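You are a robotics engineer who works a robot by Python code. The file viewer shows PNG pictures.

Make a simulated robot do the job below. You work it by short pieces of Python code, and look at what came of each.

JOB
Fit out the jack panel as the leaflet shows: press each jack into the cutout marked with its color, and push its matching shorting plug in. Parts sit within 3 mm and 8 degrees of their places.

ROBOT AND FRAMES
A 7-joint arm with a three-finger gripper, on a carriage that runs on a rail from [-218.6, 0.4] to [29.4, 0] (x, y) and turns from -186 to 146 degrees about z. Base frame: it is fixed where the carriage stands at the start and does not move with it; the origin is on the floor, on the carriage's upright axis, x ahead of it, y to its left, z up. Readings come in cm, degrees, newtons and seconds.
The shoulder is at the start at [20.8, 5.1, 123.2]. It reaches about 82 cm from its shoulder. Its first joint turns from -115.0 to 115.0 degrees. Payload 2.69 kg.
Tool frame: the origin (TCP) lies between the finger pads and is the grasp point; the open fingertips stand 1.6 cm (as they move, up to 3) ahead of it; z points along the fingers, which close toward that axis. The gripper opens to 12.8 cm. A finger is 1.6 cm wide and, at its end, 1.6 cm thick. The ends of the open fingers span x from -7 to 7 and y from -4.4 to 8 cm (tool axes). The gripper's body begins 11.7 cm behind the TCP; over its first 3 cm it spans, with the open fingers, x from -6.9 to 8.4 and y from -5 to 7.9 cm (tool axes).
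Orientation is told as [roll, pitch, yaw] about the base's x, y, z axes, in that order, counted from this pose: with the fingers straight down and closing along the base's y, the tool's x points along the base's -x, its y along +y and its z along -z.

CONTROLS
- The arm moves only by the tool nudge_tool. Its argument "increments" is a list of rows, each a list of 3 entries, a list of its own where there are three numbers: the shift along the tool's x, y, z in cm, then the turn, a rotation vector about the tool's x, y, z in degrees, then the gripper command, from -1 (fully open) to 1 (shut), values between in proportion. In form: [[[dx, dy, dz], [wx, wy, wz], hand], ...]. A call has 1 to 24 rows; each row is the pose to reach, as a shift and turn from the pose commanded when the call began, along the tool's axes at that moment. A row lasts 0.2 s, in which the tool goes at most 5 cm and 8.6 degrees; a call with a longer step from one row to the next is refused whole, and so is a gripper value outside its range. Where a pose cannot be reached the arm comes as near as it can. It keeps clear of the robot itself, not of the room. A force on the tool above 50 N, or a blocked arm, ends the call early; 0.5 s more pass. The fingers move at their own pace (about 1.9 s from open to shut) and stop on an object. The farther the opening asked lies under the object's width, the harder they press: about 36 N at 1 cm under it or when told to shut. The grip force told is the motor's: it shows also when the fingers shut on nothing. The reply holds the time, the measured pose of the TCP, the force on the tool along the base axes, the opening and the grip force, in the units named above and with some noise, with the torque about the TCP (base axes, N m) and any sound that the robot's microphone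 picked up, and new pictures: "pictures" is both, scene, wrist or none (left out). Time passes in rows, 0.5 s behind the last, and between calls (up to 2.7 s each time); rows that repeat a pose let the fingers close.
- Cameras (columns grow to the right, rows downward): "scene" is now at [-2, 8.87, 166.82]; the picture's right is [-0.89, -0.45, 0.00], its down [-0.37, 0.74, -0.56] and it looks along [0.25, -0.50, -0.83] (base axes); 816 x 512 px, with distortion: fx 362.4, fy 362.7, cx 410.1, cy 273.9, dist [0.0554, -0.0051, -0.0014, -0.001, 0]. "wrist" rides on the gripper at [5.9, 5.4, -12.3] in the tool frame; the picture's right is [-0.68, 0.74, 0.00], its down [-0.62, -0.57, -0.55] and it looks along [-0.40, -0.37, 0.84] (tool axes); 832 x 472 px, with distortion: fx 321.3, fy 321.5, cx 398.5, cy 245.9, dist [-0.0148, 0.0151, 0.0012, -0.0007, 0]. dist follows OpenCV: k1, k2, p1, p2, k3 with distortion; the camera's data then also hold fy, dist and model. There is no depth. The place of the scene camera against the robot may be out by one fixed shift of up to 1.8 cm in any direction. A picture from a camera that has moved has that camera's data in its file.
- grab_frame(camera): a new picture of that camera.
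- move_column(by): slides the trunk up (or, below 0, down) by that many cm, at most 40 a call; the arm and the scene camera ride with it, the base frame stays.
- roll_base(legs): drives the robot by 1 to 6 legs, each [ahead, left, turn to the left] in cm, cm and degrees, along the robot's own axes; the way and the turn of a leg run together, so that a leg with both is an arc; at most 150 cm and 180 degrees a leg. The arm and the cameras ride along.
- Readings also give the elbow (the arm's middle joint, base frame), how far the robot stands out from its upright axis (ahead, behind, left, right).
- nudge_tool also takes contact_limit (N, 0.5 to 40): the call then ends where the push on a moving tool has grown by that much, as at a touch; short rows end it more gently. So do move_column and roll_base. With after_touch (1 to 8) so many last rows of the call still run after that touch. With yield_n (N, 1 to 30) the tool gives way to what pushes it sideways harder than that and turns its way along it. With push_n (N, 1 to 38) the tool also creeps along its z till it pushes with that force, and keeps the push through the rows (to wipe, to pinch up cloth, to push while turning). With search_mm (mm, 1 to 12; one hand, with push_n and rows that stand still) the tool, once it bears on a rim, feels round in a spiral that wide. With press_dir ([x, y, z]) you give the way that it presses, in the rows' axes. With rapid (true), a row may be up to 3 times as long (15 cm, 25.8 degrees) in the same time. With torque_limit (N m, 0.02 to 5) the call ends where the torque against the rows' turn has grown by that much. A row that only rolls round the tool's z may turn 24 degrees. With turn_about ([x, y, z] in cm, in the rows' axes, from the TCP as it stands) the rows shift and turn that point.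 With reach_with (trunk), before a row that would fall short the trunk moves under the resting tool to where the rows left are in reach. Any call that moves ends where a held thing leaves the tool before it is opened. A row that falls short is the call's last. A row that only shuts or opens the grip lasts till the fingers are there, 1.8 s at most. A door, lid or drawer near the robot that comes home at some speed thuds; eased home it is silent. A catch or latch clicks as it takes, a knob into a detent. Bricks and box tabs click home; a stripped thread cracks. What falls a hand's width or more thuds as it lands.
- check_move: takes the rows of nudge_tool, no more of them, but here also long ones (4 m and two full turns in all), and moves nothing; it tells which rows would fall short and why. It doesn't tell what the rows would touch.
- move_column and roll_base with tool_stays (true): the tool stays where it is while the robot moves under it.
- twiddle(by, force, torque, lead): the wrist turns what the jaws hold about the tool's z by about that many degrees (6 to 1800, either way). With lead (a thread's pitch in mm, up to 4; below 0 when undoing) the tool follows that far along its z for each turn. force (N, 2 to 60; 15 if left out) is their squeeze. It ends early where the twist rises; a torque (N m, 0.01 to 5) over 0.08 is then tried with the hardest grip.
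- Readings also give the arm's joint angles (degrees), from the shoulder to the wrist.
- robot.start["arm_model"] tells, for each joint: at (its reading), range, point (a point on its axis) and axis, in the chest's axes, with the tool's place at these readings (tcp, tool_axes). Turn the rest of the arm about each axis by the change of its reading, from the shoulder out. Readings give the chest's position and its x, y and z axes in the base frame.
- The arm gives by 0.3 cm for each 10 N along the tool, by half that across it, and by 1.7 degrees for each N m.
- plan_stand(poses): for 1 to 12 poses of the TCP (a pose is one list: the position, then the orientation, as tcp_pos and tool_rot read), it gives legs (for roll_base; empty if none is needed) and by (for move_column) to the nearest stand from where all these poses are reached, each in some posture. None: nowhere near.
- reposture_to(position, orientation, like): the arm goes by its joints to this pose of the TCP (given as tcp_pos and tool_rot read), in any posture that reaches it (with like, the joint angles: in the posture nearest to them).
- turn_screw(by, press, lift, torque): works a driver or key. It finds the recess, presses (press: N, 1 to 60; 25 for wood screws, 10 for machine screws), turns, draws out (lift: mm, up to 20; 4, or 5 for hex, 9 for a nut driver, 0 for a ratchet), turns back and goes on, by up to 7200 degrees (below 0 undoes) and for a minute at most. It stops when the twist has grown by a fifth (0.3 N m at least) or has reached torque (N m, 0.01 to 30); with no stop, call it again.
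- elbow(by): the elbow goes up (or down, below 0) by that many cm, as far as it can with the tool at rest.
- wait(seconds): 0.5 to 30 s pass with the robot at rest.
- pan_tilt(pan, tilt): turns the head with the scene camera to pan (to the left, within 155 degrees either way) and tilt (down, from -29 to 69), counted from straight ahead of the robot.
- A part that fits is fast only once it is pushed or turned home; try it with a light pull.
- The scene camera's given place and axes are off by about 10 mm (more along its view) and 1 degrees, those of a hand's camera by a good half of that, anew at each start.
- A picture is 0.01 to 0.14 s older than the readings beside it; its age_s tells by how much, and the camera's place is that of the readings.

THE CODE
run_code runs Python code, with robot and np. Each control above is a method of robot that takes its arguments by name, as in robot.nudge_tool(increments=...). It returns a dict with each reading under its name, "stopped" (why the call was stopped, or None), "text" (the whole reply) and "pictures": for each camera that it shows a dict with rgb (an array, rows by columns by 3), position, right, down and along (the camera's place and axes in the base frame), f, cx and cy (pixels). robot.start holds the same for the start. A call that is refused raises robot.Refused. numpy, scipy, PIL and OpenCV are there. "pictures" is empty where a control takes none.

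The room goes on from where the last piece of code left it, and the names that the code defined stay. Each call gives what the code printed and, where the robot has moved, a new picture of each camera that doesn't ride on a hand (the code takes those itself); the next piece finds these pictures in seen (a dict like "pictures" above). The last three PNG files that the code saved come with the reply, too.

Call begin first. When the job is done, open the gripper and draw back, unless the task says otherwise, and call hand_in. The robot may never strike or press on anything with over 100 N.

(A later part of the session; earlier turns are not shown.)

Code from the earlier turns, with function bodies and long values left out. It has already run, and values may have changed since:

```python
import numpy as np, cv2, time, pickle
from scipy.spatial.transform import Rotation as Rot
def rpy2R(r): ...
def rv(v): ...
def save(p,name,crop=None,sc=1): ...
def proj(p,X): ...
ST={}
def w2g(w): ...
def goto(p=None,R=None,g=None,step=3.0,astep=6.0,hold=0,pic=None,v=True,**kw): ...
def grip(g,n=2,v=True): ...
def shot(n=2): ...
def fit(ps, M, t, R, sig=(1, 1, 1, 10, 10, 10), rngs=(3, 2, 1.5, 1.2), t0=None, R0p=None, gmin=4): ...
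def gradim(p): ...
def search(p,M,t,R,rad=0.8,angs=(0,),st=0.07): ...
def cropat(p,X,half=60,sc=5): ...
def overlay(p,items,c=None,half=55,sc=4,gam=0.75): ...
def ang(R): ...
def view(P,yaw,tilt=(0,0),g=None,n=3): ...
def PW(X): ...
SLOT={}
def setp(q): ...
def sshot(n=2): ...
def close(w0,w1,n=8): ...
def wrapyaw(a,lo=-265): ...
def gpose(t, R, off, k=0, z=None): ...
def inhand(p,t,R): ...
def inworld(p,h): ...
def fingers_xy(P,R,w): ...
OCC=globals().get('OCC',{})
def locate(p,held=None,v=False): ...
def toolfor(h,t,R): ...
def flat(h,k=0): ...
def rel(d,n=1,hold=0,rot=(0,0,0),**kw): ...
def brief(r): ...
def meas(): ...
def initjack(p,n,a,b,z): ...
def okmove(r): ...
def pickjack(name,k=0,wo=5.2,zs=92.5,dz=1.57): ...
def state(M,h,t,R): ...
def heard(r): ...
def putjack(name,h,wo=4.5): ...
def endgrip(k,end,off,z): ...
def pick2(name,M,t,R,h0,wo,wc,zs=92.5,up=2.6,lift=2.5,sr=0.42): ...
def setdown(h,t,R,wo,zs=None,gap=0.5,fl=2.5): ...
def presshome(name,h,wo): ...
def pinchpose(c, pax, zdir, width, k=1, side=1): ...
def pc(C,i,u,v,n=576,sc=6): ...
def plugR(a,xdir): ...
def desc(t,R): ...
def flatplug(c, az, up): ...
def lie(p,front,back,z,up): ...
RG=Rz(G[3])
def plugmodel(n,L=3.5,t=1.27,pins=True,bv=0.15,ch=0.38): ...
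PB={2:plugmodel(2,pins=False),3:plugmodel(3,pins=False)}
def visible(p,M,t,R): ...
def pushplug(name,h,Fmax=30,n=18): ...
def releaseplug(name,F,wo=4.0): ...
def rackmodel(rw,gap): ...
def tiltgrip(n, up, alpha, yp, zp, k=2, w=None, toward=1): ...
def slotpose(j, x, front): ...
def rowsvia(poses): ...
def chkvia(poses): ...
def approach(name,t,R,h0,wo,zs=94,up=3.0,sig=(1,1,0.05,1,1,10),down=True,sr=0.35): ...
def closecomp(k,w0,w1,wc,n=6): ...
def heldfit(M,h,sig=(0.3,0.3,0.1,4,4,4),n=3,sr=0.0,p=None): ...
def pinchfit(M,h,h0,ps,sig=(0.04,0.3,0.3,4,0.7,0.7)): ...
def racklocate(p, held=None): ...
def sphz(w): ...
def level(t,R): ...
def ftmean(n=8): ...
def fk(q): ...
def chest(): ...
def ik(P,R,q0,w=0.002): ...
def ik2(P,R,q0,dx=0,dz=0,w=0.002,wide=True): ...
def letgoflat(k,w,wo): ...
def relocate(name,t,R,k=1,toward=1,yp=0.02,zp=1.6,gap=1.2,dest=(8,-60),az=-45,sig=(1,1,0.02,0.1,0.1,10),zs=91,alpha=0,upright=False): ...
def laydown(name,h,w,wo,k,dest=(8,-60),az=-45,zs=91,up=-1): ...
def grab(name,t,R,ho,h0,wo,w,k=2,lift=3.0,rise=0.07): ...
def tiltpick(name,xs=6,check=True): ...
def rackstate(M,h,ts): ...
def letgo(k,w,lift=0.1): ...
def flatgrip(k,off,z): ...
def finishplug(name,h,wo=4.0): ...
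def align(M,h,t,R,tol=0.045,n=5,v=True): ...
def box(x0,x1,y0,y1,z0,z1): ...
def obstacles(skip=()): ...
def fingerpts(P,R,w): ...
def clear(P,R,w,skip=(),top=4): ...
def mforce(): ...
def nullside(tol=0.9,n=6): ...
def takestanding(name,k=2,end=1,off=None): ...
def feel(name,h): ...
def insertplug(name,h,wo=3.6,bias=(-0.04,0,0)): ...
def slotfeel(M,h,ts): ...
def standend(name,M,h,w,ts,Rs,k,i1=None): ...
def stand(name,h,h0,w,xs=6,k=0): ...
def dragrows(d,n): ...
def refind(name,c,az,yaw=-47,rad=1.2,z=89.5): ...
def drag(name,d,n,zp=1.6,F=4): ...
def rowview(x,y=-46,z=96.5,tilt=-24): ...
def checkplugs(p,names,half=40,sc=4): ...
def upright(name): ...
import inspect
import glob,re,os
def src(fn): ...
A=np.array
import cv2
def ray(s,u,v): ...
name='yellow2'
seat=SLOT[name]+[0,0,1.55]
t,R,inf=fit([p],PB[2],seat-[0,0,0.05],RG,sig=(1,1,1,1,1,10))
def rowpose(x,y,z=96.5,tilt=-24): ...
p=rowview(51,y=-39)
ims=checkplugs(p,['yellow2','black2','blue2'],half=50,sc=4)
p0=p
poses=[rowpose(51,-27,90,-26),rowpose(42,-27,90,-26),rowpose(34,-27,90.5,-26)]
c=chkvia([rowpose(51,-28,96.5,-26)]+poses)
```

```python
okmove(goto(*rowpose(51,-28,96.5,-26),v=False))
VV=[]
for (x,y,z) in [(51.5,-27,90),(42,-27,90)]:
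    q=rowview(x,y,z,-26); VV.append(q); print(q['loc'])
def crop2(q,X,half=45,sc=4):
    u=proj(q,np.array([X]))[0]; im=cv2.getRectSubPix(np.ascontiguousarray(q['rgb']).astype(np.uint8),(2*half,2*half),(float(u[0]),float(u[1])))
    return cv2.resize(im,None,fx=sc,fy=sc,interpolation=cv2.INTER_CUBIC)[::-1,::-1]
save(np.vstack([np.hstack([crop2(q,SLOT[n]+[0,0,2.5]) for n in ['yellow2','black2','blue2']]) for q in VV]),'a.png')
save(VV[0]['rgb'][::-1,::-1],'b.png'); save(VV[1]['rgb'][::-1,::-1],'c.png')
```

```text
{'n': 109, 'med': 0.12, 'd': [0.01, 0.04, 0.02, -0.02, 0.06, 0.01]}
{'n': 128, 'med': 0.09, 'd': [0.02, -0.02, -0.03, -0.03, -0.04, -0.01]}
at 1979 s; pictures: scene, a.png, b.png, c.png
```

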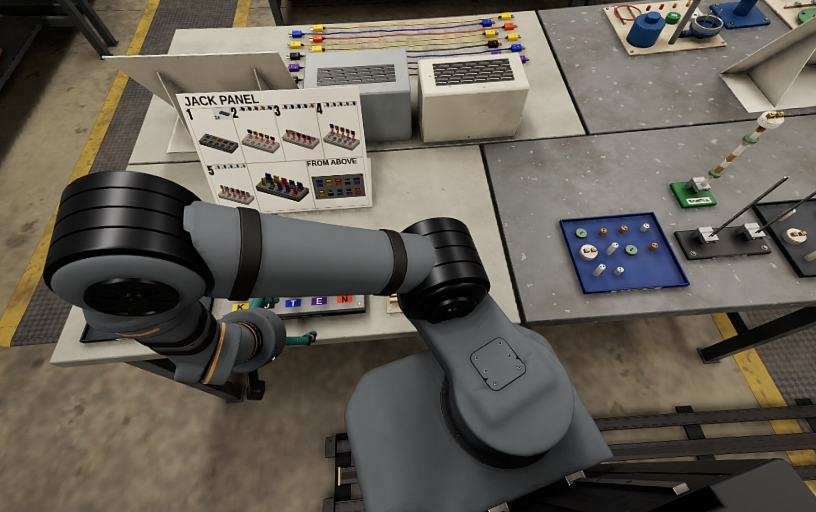

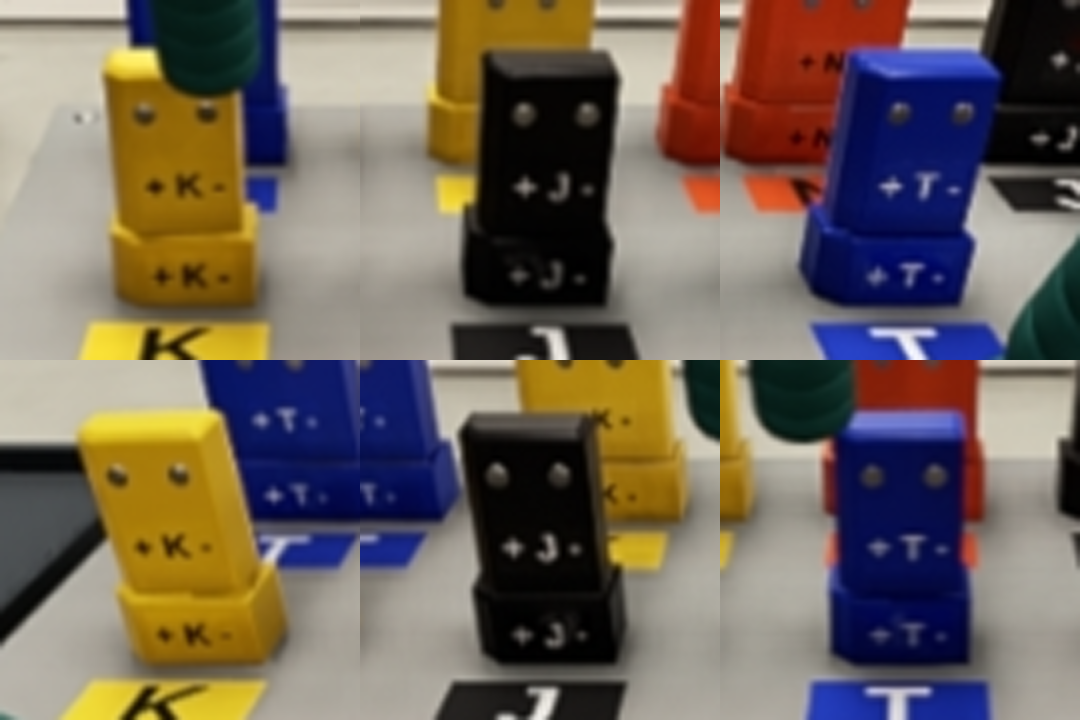

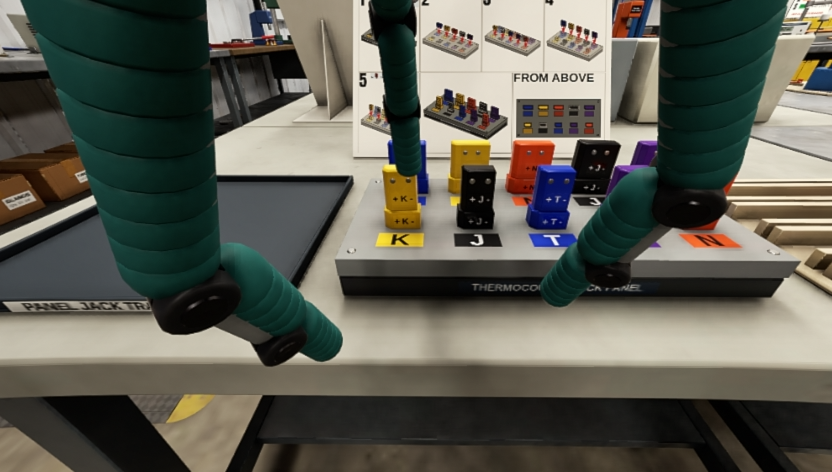

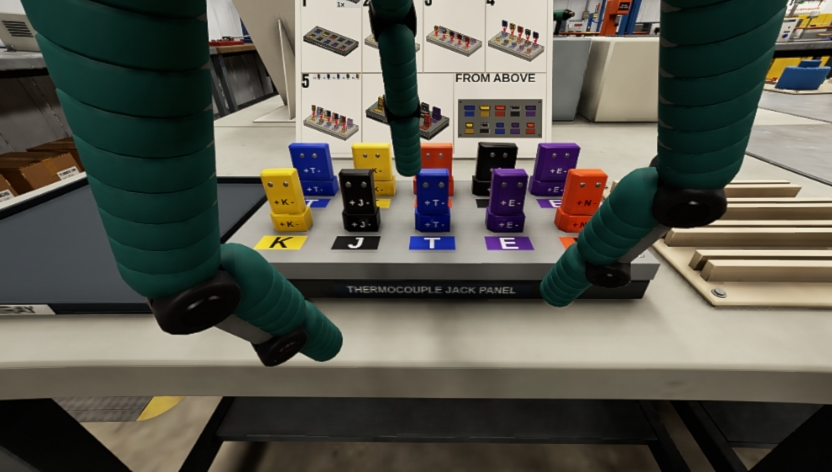

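```python
for f in ('a.png','b.png','c.png'):
    if os.path.exists(f): os.remove(f)
VV.append(p0)
okmove(goto(*rowpose(42,-28,97,-24),v=False))
c=chkvia([rowpose(36,-34,97,-24),rowpose(36,-42,97,-24),rowpose(48,-42,97,-24)]); print(c); assert 'every row' in c[1]
for (x,y,z) in [(36,-33,97),(35.5,-42,97),(48,-42,97)]:
    P,Rt=rowpose(x,y,z,-24); assert clear(P,Rt,11)[0][1]>1.5
    q=rowview(x,y,z,-24); VV.append(q)
for nm in SLOT:
    n=int(nm[-1]); s0=SLOT[nm]+[0,0,1.5]; t,R,inf=fit(VV,PB[n],s0,RG,sig=(0.5,0.5,0.5,3,3,3))
    print(nm,(t-s0).round(2),Rot.from_matrix(R@RG.T).as_rotvec(degrees=True).round(1),inf)
save(cv2.resize(np.ascontiguousarray(VV[3]['rgb'][::-1,::-1]).astype(np.uint8),None,fx=1.5,fy=1.5,interpolation=cv2.INTER_CUBIC),'a.png')
save(cv2.resize(np.ascontiguousarray(VV[5]['rgb'][::-1,::-1]).astype(np.uint8),None,fx=1.5,fy=1.5,interpolation=cv2.INTER_CUBIC),'b.png')
```

```text
(3, 'every row is in reach')
orange2 [ 0.   -0.01  0.12] [-0.5  1.1  1.4] {'n': 793, 'med': 0.3, 'inl': 0.78}
purple2 [0.02 0.   0.11] [ 0.1 -0.1  2.2] {'n': 826, 'med': 0.3, 'inl': 0.76}
blue2 [ 0.   -0.03  0.05] [0.4 0.4 0.2] {'n': 949, 'med': 0.42, 'inl': 0.68}
black2 [-0.02 -0.01  0.04] [ 0.3  0.1 -1.6] {'n': 721, 'med': 0.35, 'inl': 0.78}
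yellow2 [-0.06  0.07  0.11] [ 1.6  2.3 -0.2] {'n': 692, 'med': 0.34, 'inl': 0.74}
purple3 [0.09 0.11 0.03] [ 2.4 -1.4  2.1] {'n': 989, 'med': 0.29, 'inl': 0.79}
black3 [-0.09  0.15  0.07] [ 3.9 -0.9 -1.9] {'n': 949, 'med': 0.39, 'inl': 0.73}
orange3 [-0.02  0.14  0.05] [ 3.2  0.3 -0.2] {'n': 847, 'med': 0.29, 'inl': 0.77}
yellow3 [-0.07  0.11  0.  ] [ 3.4  1.  -1.9] {'n': 822, 'med': 0.26, 'inl': 0.78}
blue3 [0.01 0.17 0.05] [ 4.1  0.2 -0.3] {'n': 673, 'med': 0.3, 'inl': 0.77}
at 1985 s; pictures: scene, a.png, b.png
```

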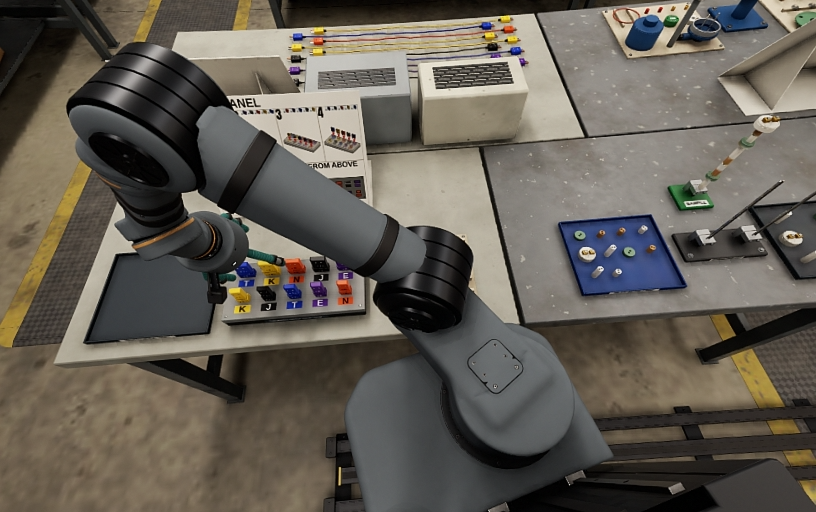

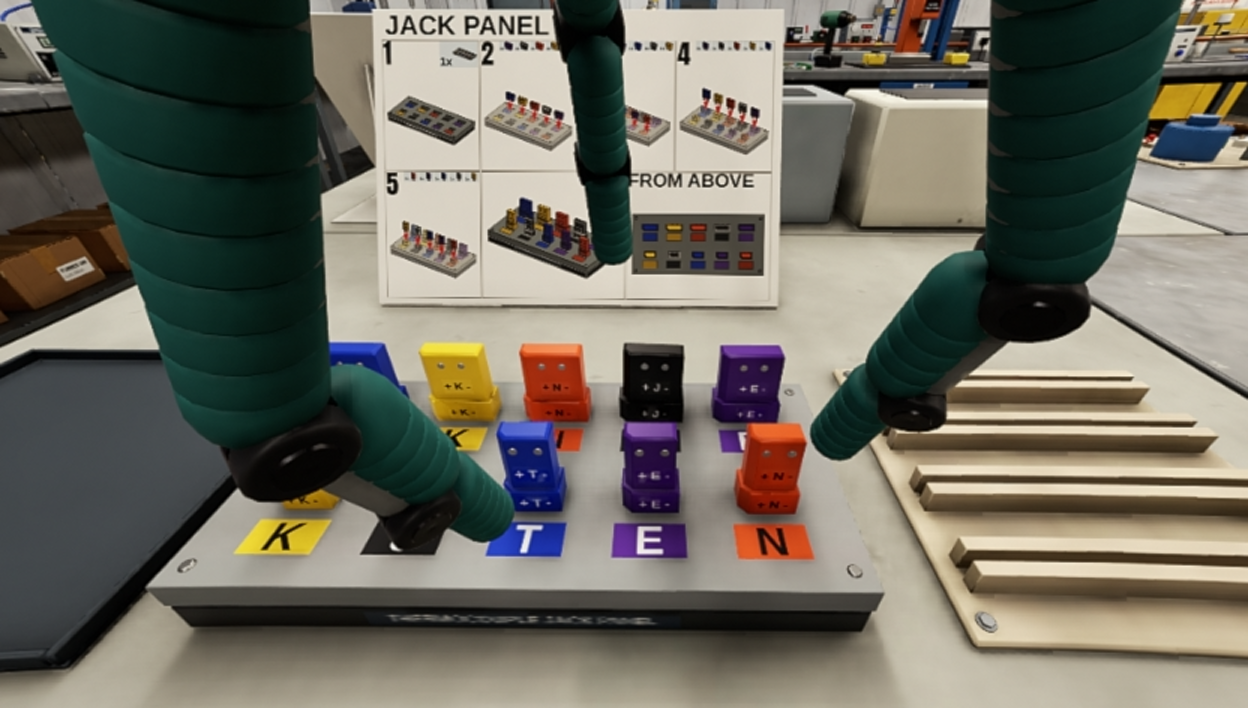

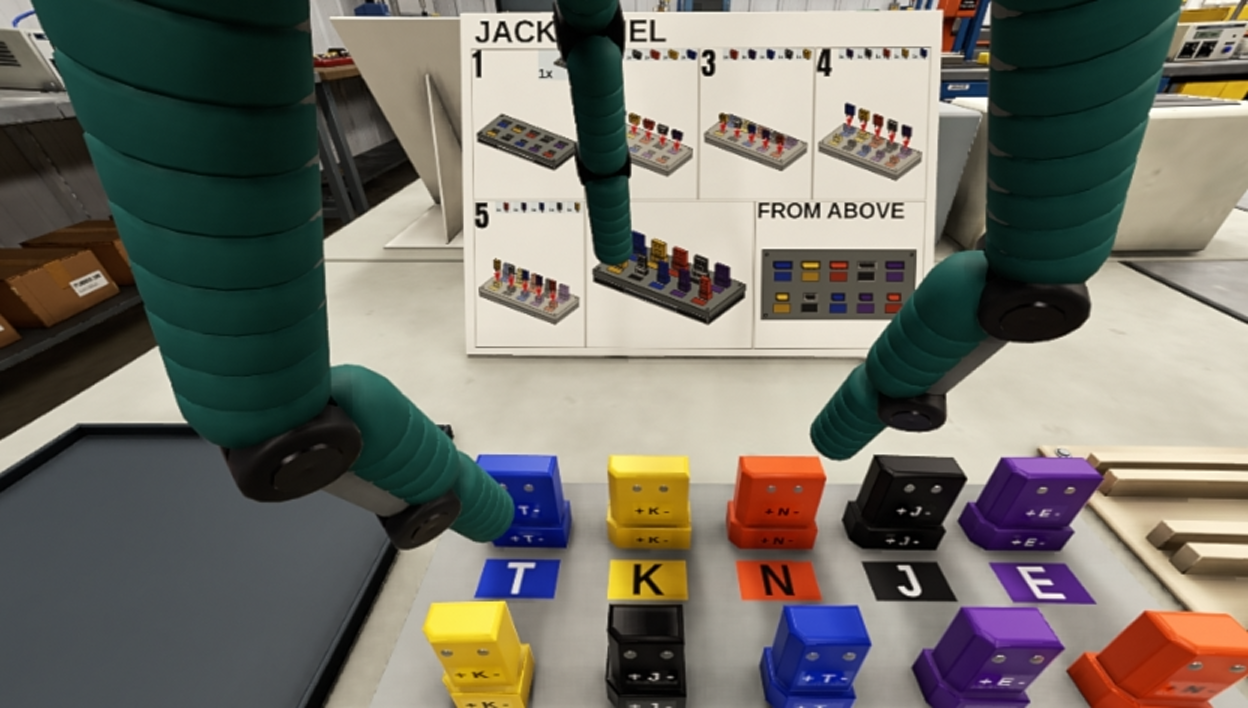

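```python
for f in ('a.png','b.png'):
    if os.path.exists(f): os.remove(f)
Rt=rpy2R([0,0,43]); okmove(goto(A([48.,-42,99]),rpy2R([0,0,-20]),v=False))
c=chkvia([(A([48.,-42,98]),Rt),(A([31.,-42,98]),Rt)]); print(c); assert 'every row' in c[1]
SV=[]
for x in (50,41,32):
    assert clear(A([x,-42,96.5]),Rt,11)[0][1]>1.5
    q=locate(view([x,-42,96.5],43,g=w2g(11))); SV.append(q); print(q['loc'])
for nm in SLOT:
    n=int(nm[-1]); s0=SLOT[nm]+[0,0,1.5]; t,R,inf=fit(SV,PB[n],s0,RG,sig=(0.3,0.3,0.1,3,1,3))
    print(nm,(t-s0).round(2),Rot.from_matrix(R@RG.T).as_rotvec(degrees=True).round(1),inf)
q=SV[1]; save(overlay(q,[(PB[int(nm[-1])],SLOT[nm]+[0,0,1.5],RG) for nm in SLOT],c=A([42,-41.5,87]),half=200,sc=3),'a.png')
```

```text
(5, 'every row is in reach')
{'n': 116, 'med': 0.12, 'd': [0.0, -0.02, 0.03, 0.0, 0.01, -0.04]}
{'n': 184, 'med': 0.09, 'd': [0.02, -0.01, -0.11, -0.04, 0.02, 0.02]}
{'n': 213, 'med': 0.1, 'd': [0.02, 0.02, 0.01, -0.01, -0.03, -0.02]}
orange2 [-0.01  0.02  0.04] [-0.2 -0.3  0.4] {'n': 131, 'med': 0.14, 'inl': 0.91}
purple2 [0.01 0.02 0.05] [ 0.4 -0.4  1.5] {'n': 238, 'med': 0.18, 'inl': 0.87}
blue2 [0.04 0.01 0.07] [ 0.4 -0.4  1.7] {'n': 322, 'med': 0.26, 'inl': 0.78}
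black2 [-0.05 -0.    0.14] [ 0.7 -0.9  0.7] {'n': 301, 'med': 0.25, 'inl': 0.85}
yellow2 [-0.08  0.05  0.04] [0.9 1.2 2.5] {'n': 179, 'med': 0.41, 'inl': 0.74}
purple3 [ 0.03  0.01 -0.03] [-0.1  0.6 -0.4] {'n': 129, 'med': 0.13, 'inl': 0.91}
black3 [-0.05  0.01  0.06] [-0.3 -1.3 -0.9] {'n': 241, 'med': 0.17, 'inl': 0.83}
orange3 [-0.09 -0.01 -0.03] [-0.6  1.4 -1. ] {'n': 325, 'med': 0.22, 'inl': 0.77}
yellow3 [-0.02  0.06  0.16] [ 0.5 -0.8 -0.6] {'n': 330, 'med': 0.2, 'inl': 0.82}
blue3 [-0.01 -0.11  0.11] [-2.5 -0.1 -2.1] {'n': 338, 'med': 0.3, 'inl': 0.85}
at 1993 s; pictures: scene, a.png
```

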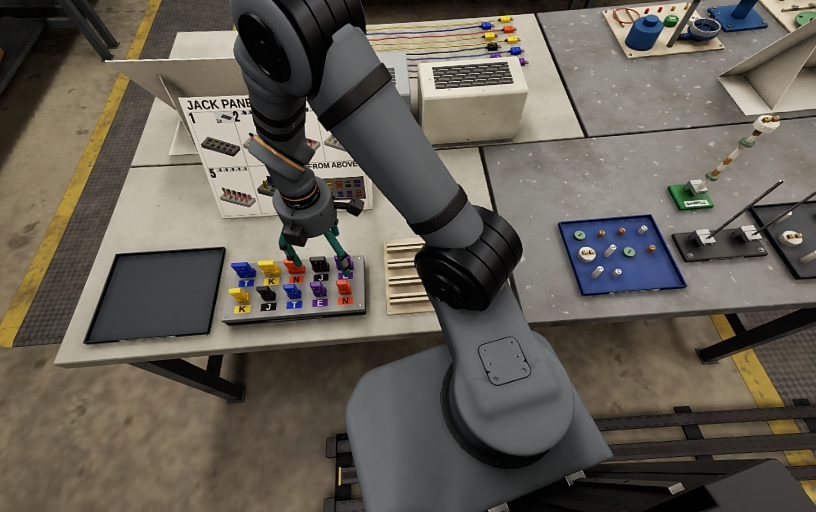

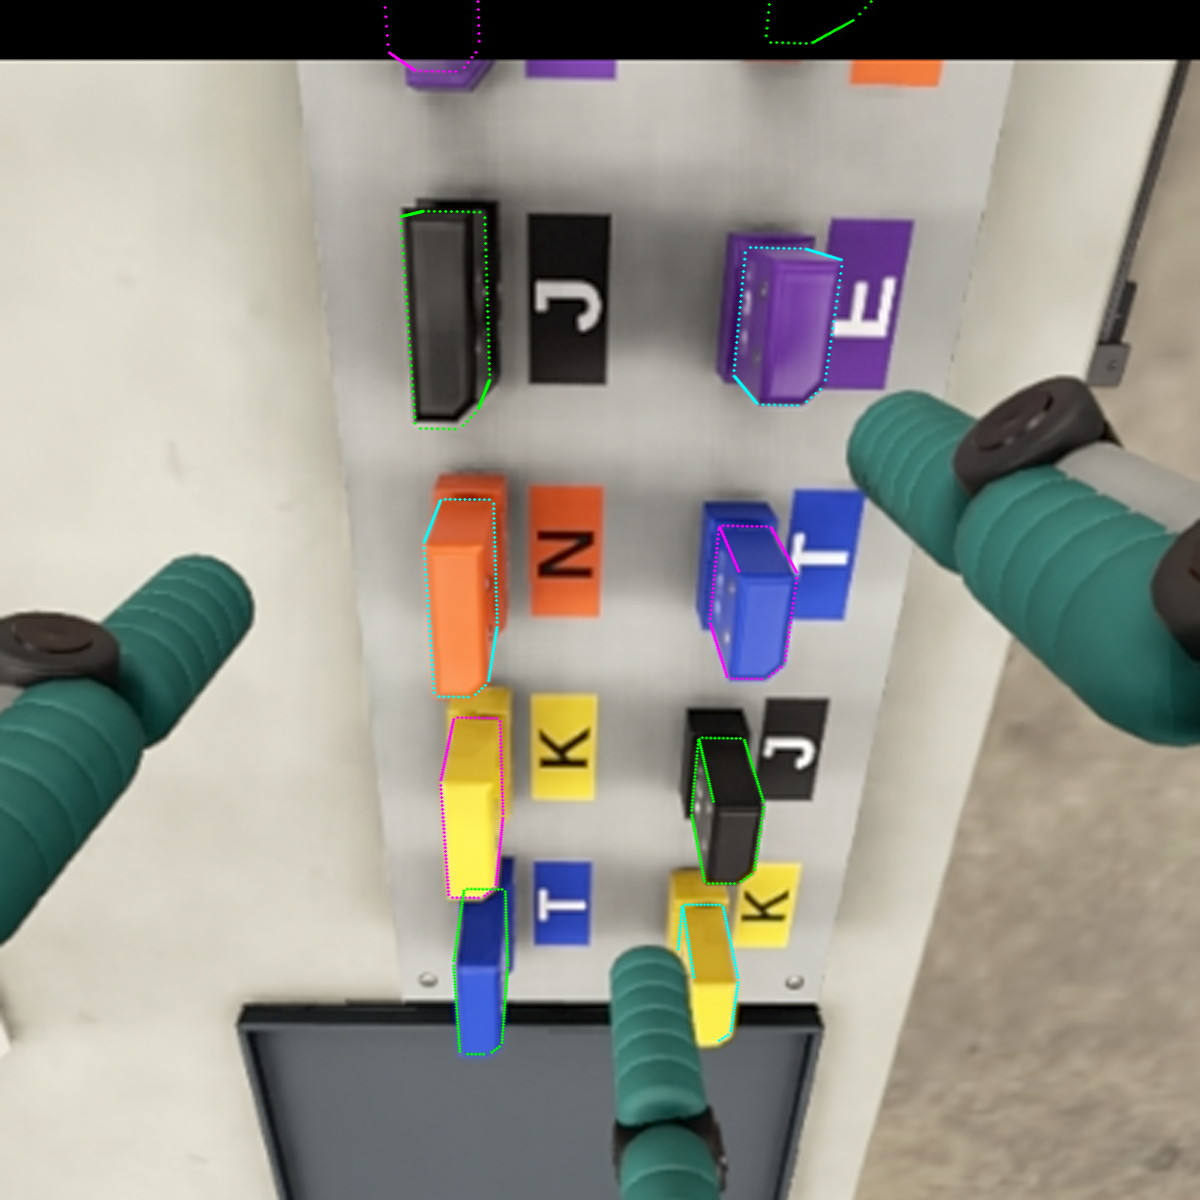

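```python
os.remove('a.png')
c=chkvia([(A([32.,-42,108]),ST['R']),(A([8.,-42,110]),rpy2R([0,0,-30]))]); print(c); assert 'every row' in c[1]
okmove(goto(A([32.,-42,108]),ST['R'],g=-1,v=False)); r=okmove(goto(A([8.,-42,110]),rpy2R([0,0,-30]),g=-1,hold=3,v=False)); print(brief(ST['r']))
robot.wait(seconds=3)
s=robot.grab_frame(camera='scene')['pictures']['scene']
save(cv2.resize(np.ascontiguousarray(s['rgb'][70:380,40:520]).astype(np.uint8),None,fx=2.5,fy=2.5,interpolation=cv2.INTER_CUBIC),'a.png')
save(robot.start['pictures']['scene']['rgb'],'b.png')
```

```text
(4, 'every row is in reach')
t=1997.8 p=[7.93, -41.87, 110.12] rot=[0.0, 0.0, -30.1] F=[-0.59, -0.18, 0.08] T=[0.02, -0.01, -0.02] w=12.72 gf=0.1 | stops so far: 2, the hardest at 58 N
at 2001 s; pictures: scene, a.png, b.png
```

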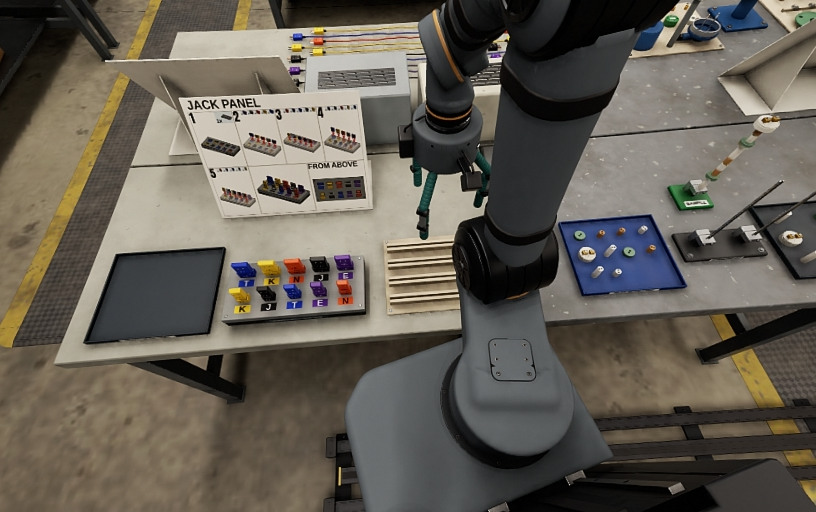

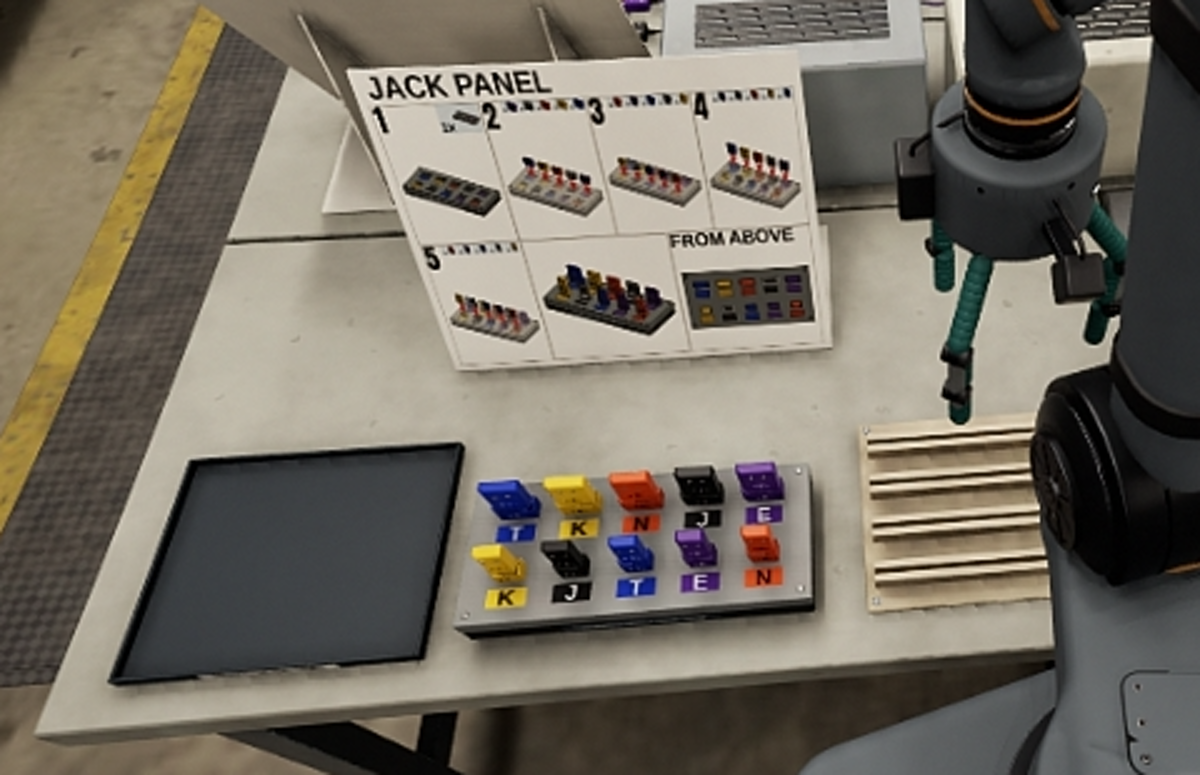

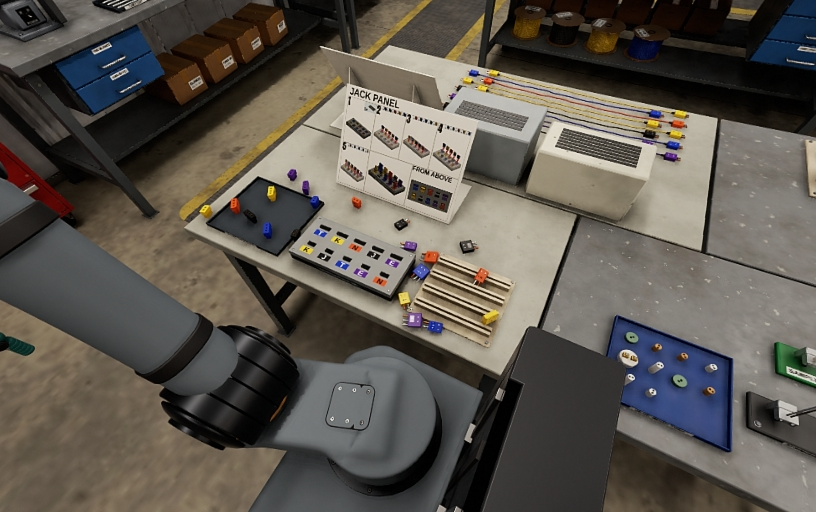

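Request:
hand_in()

```text
Handed in.
```

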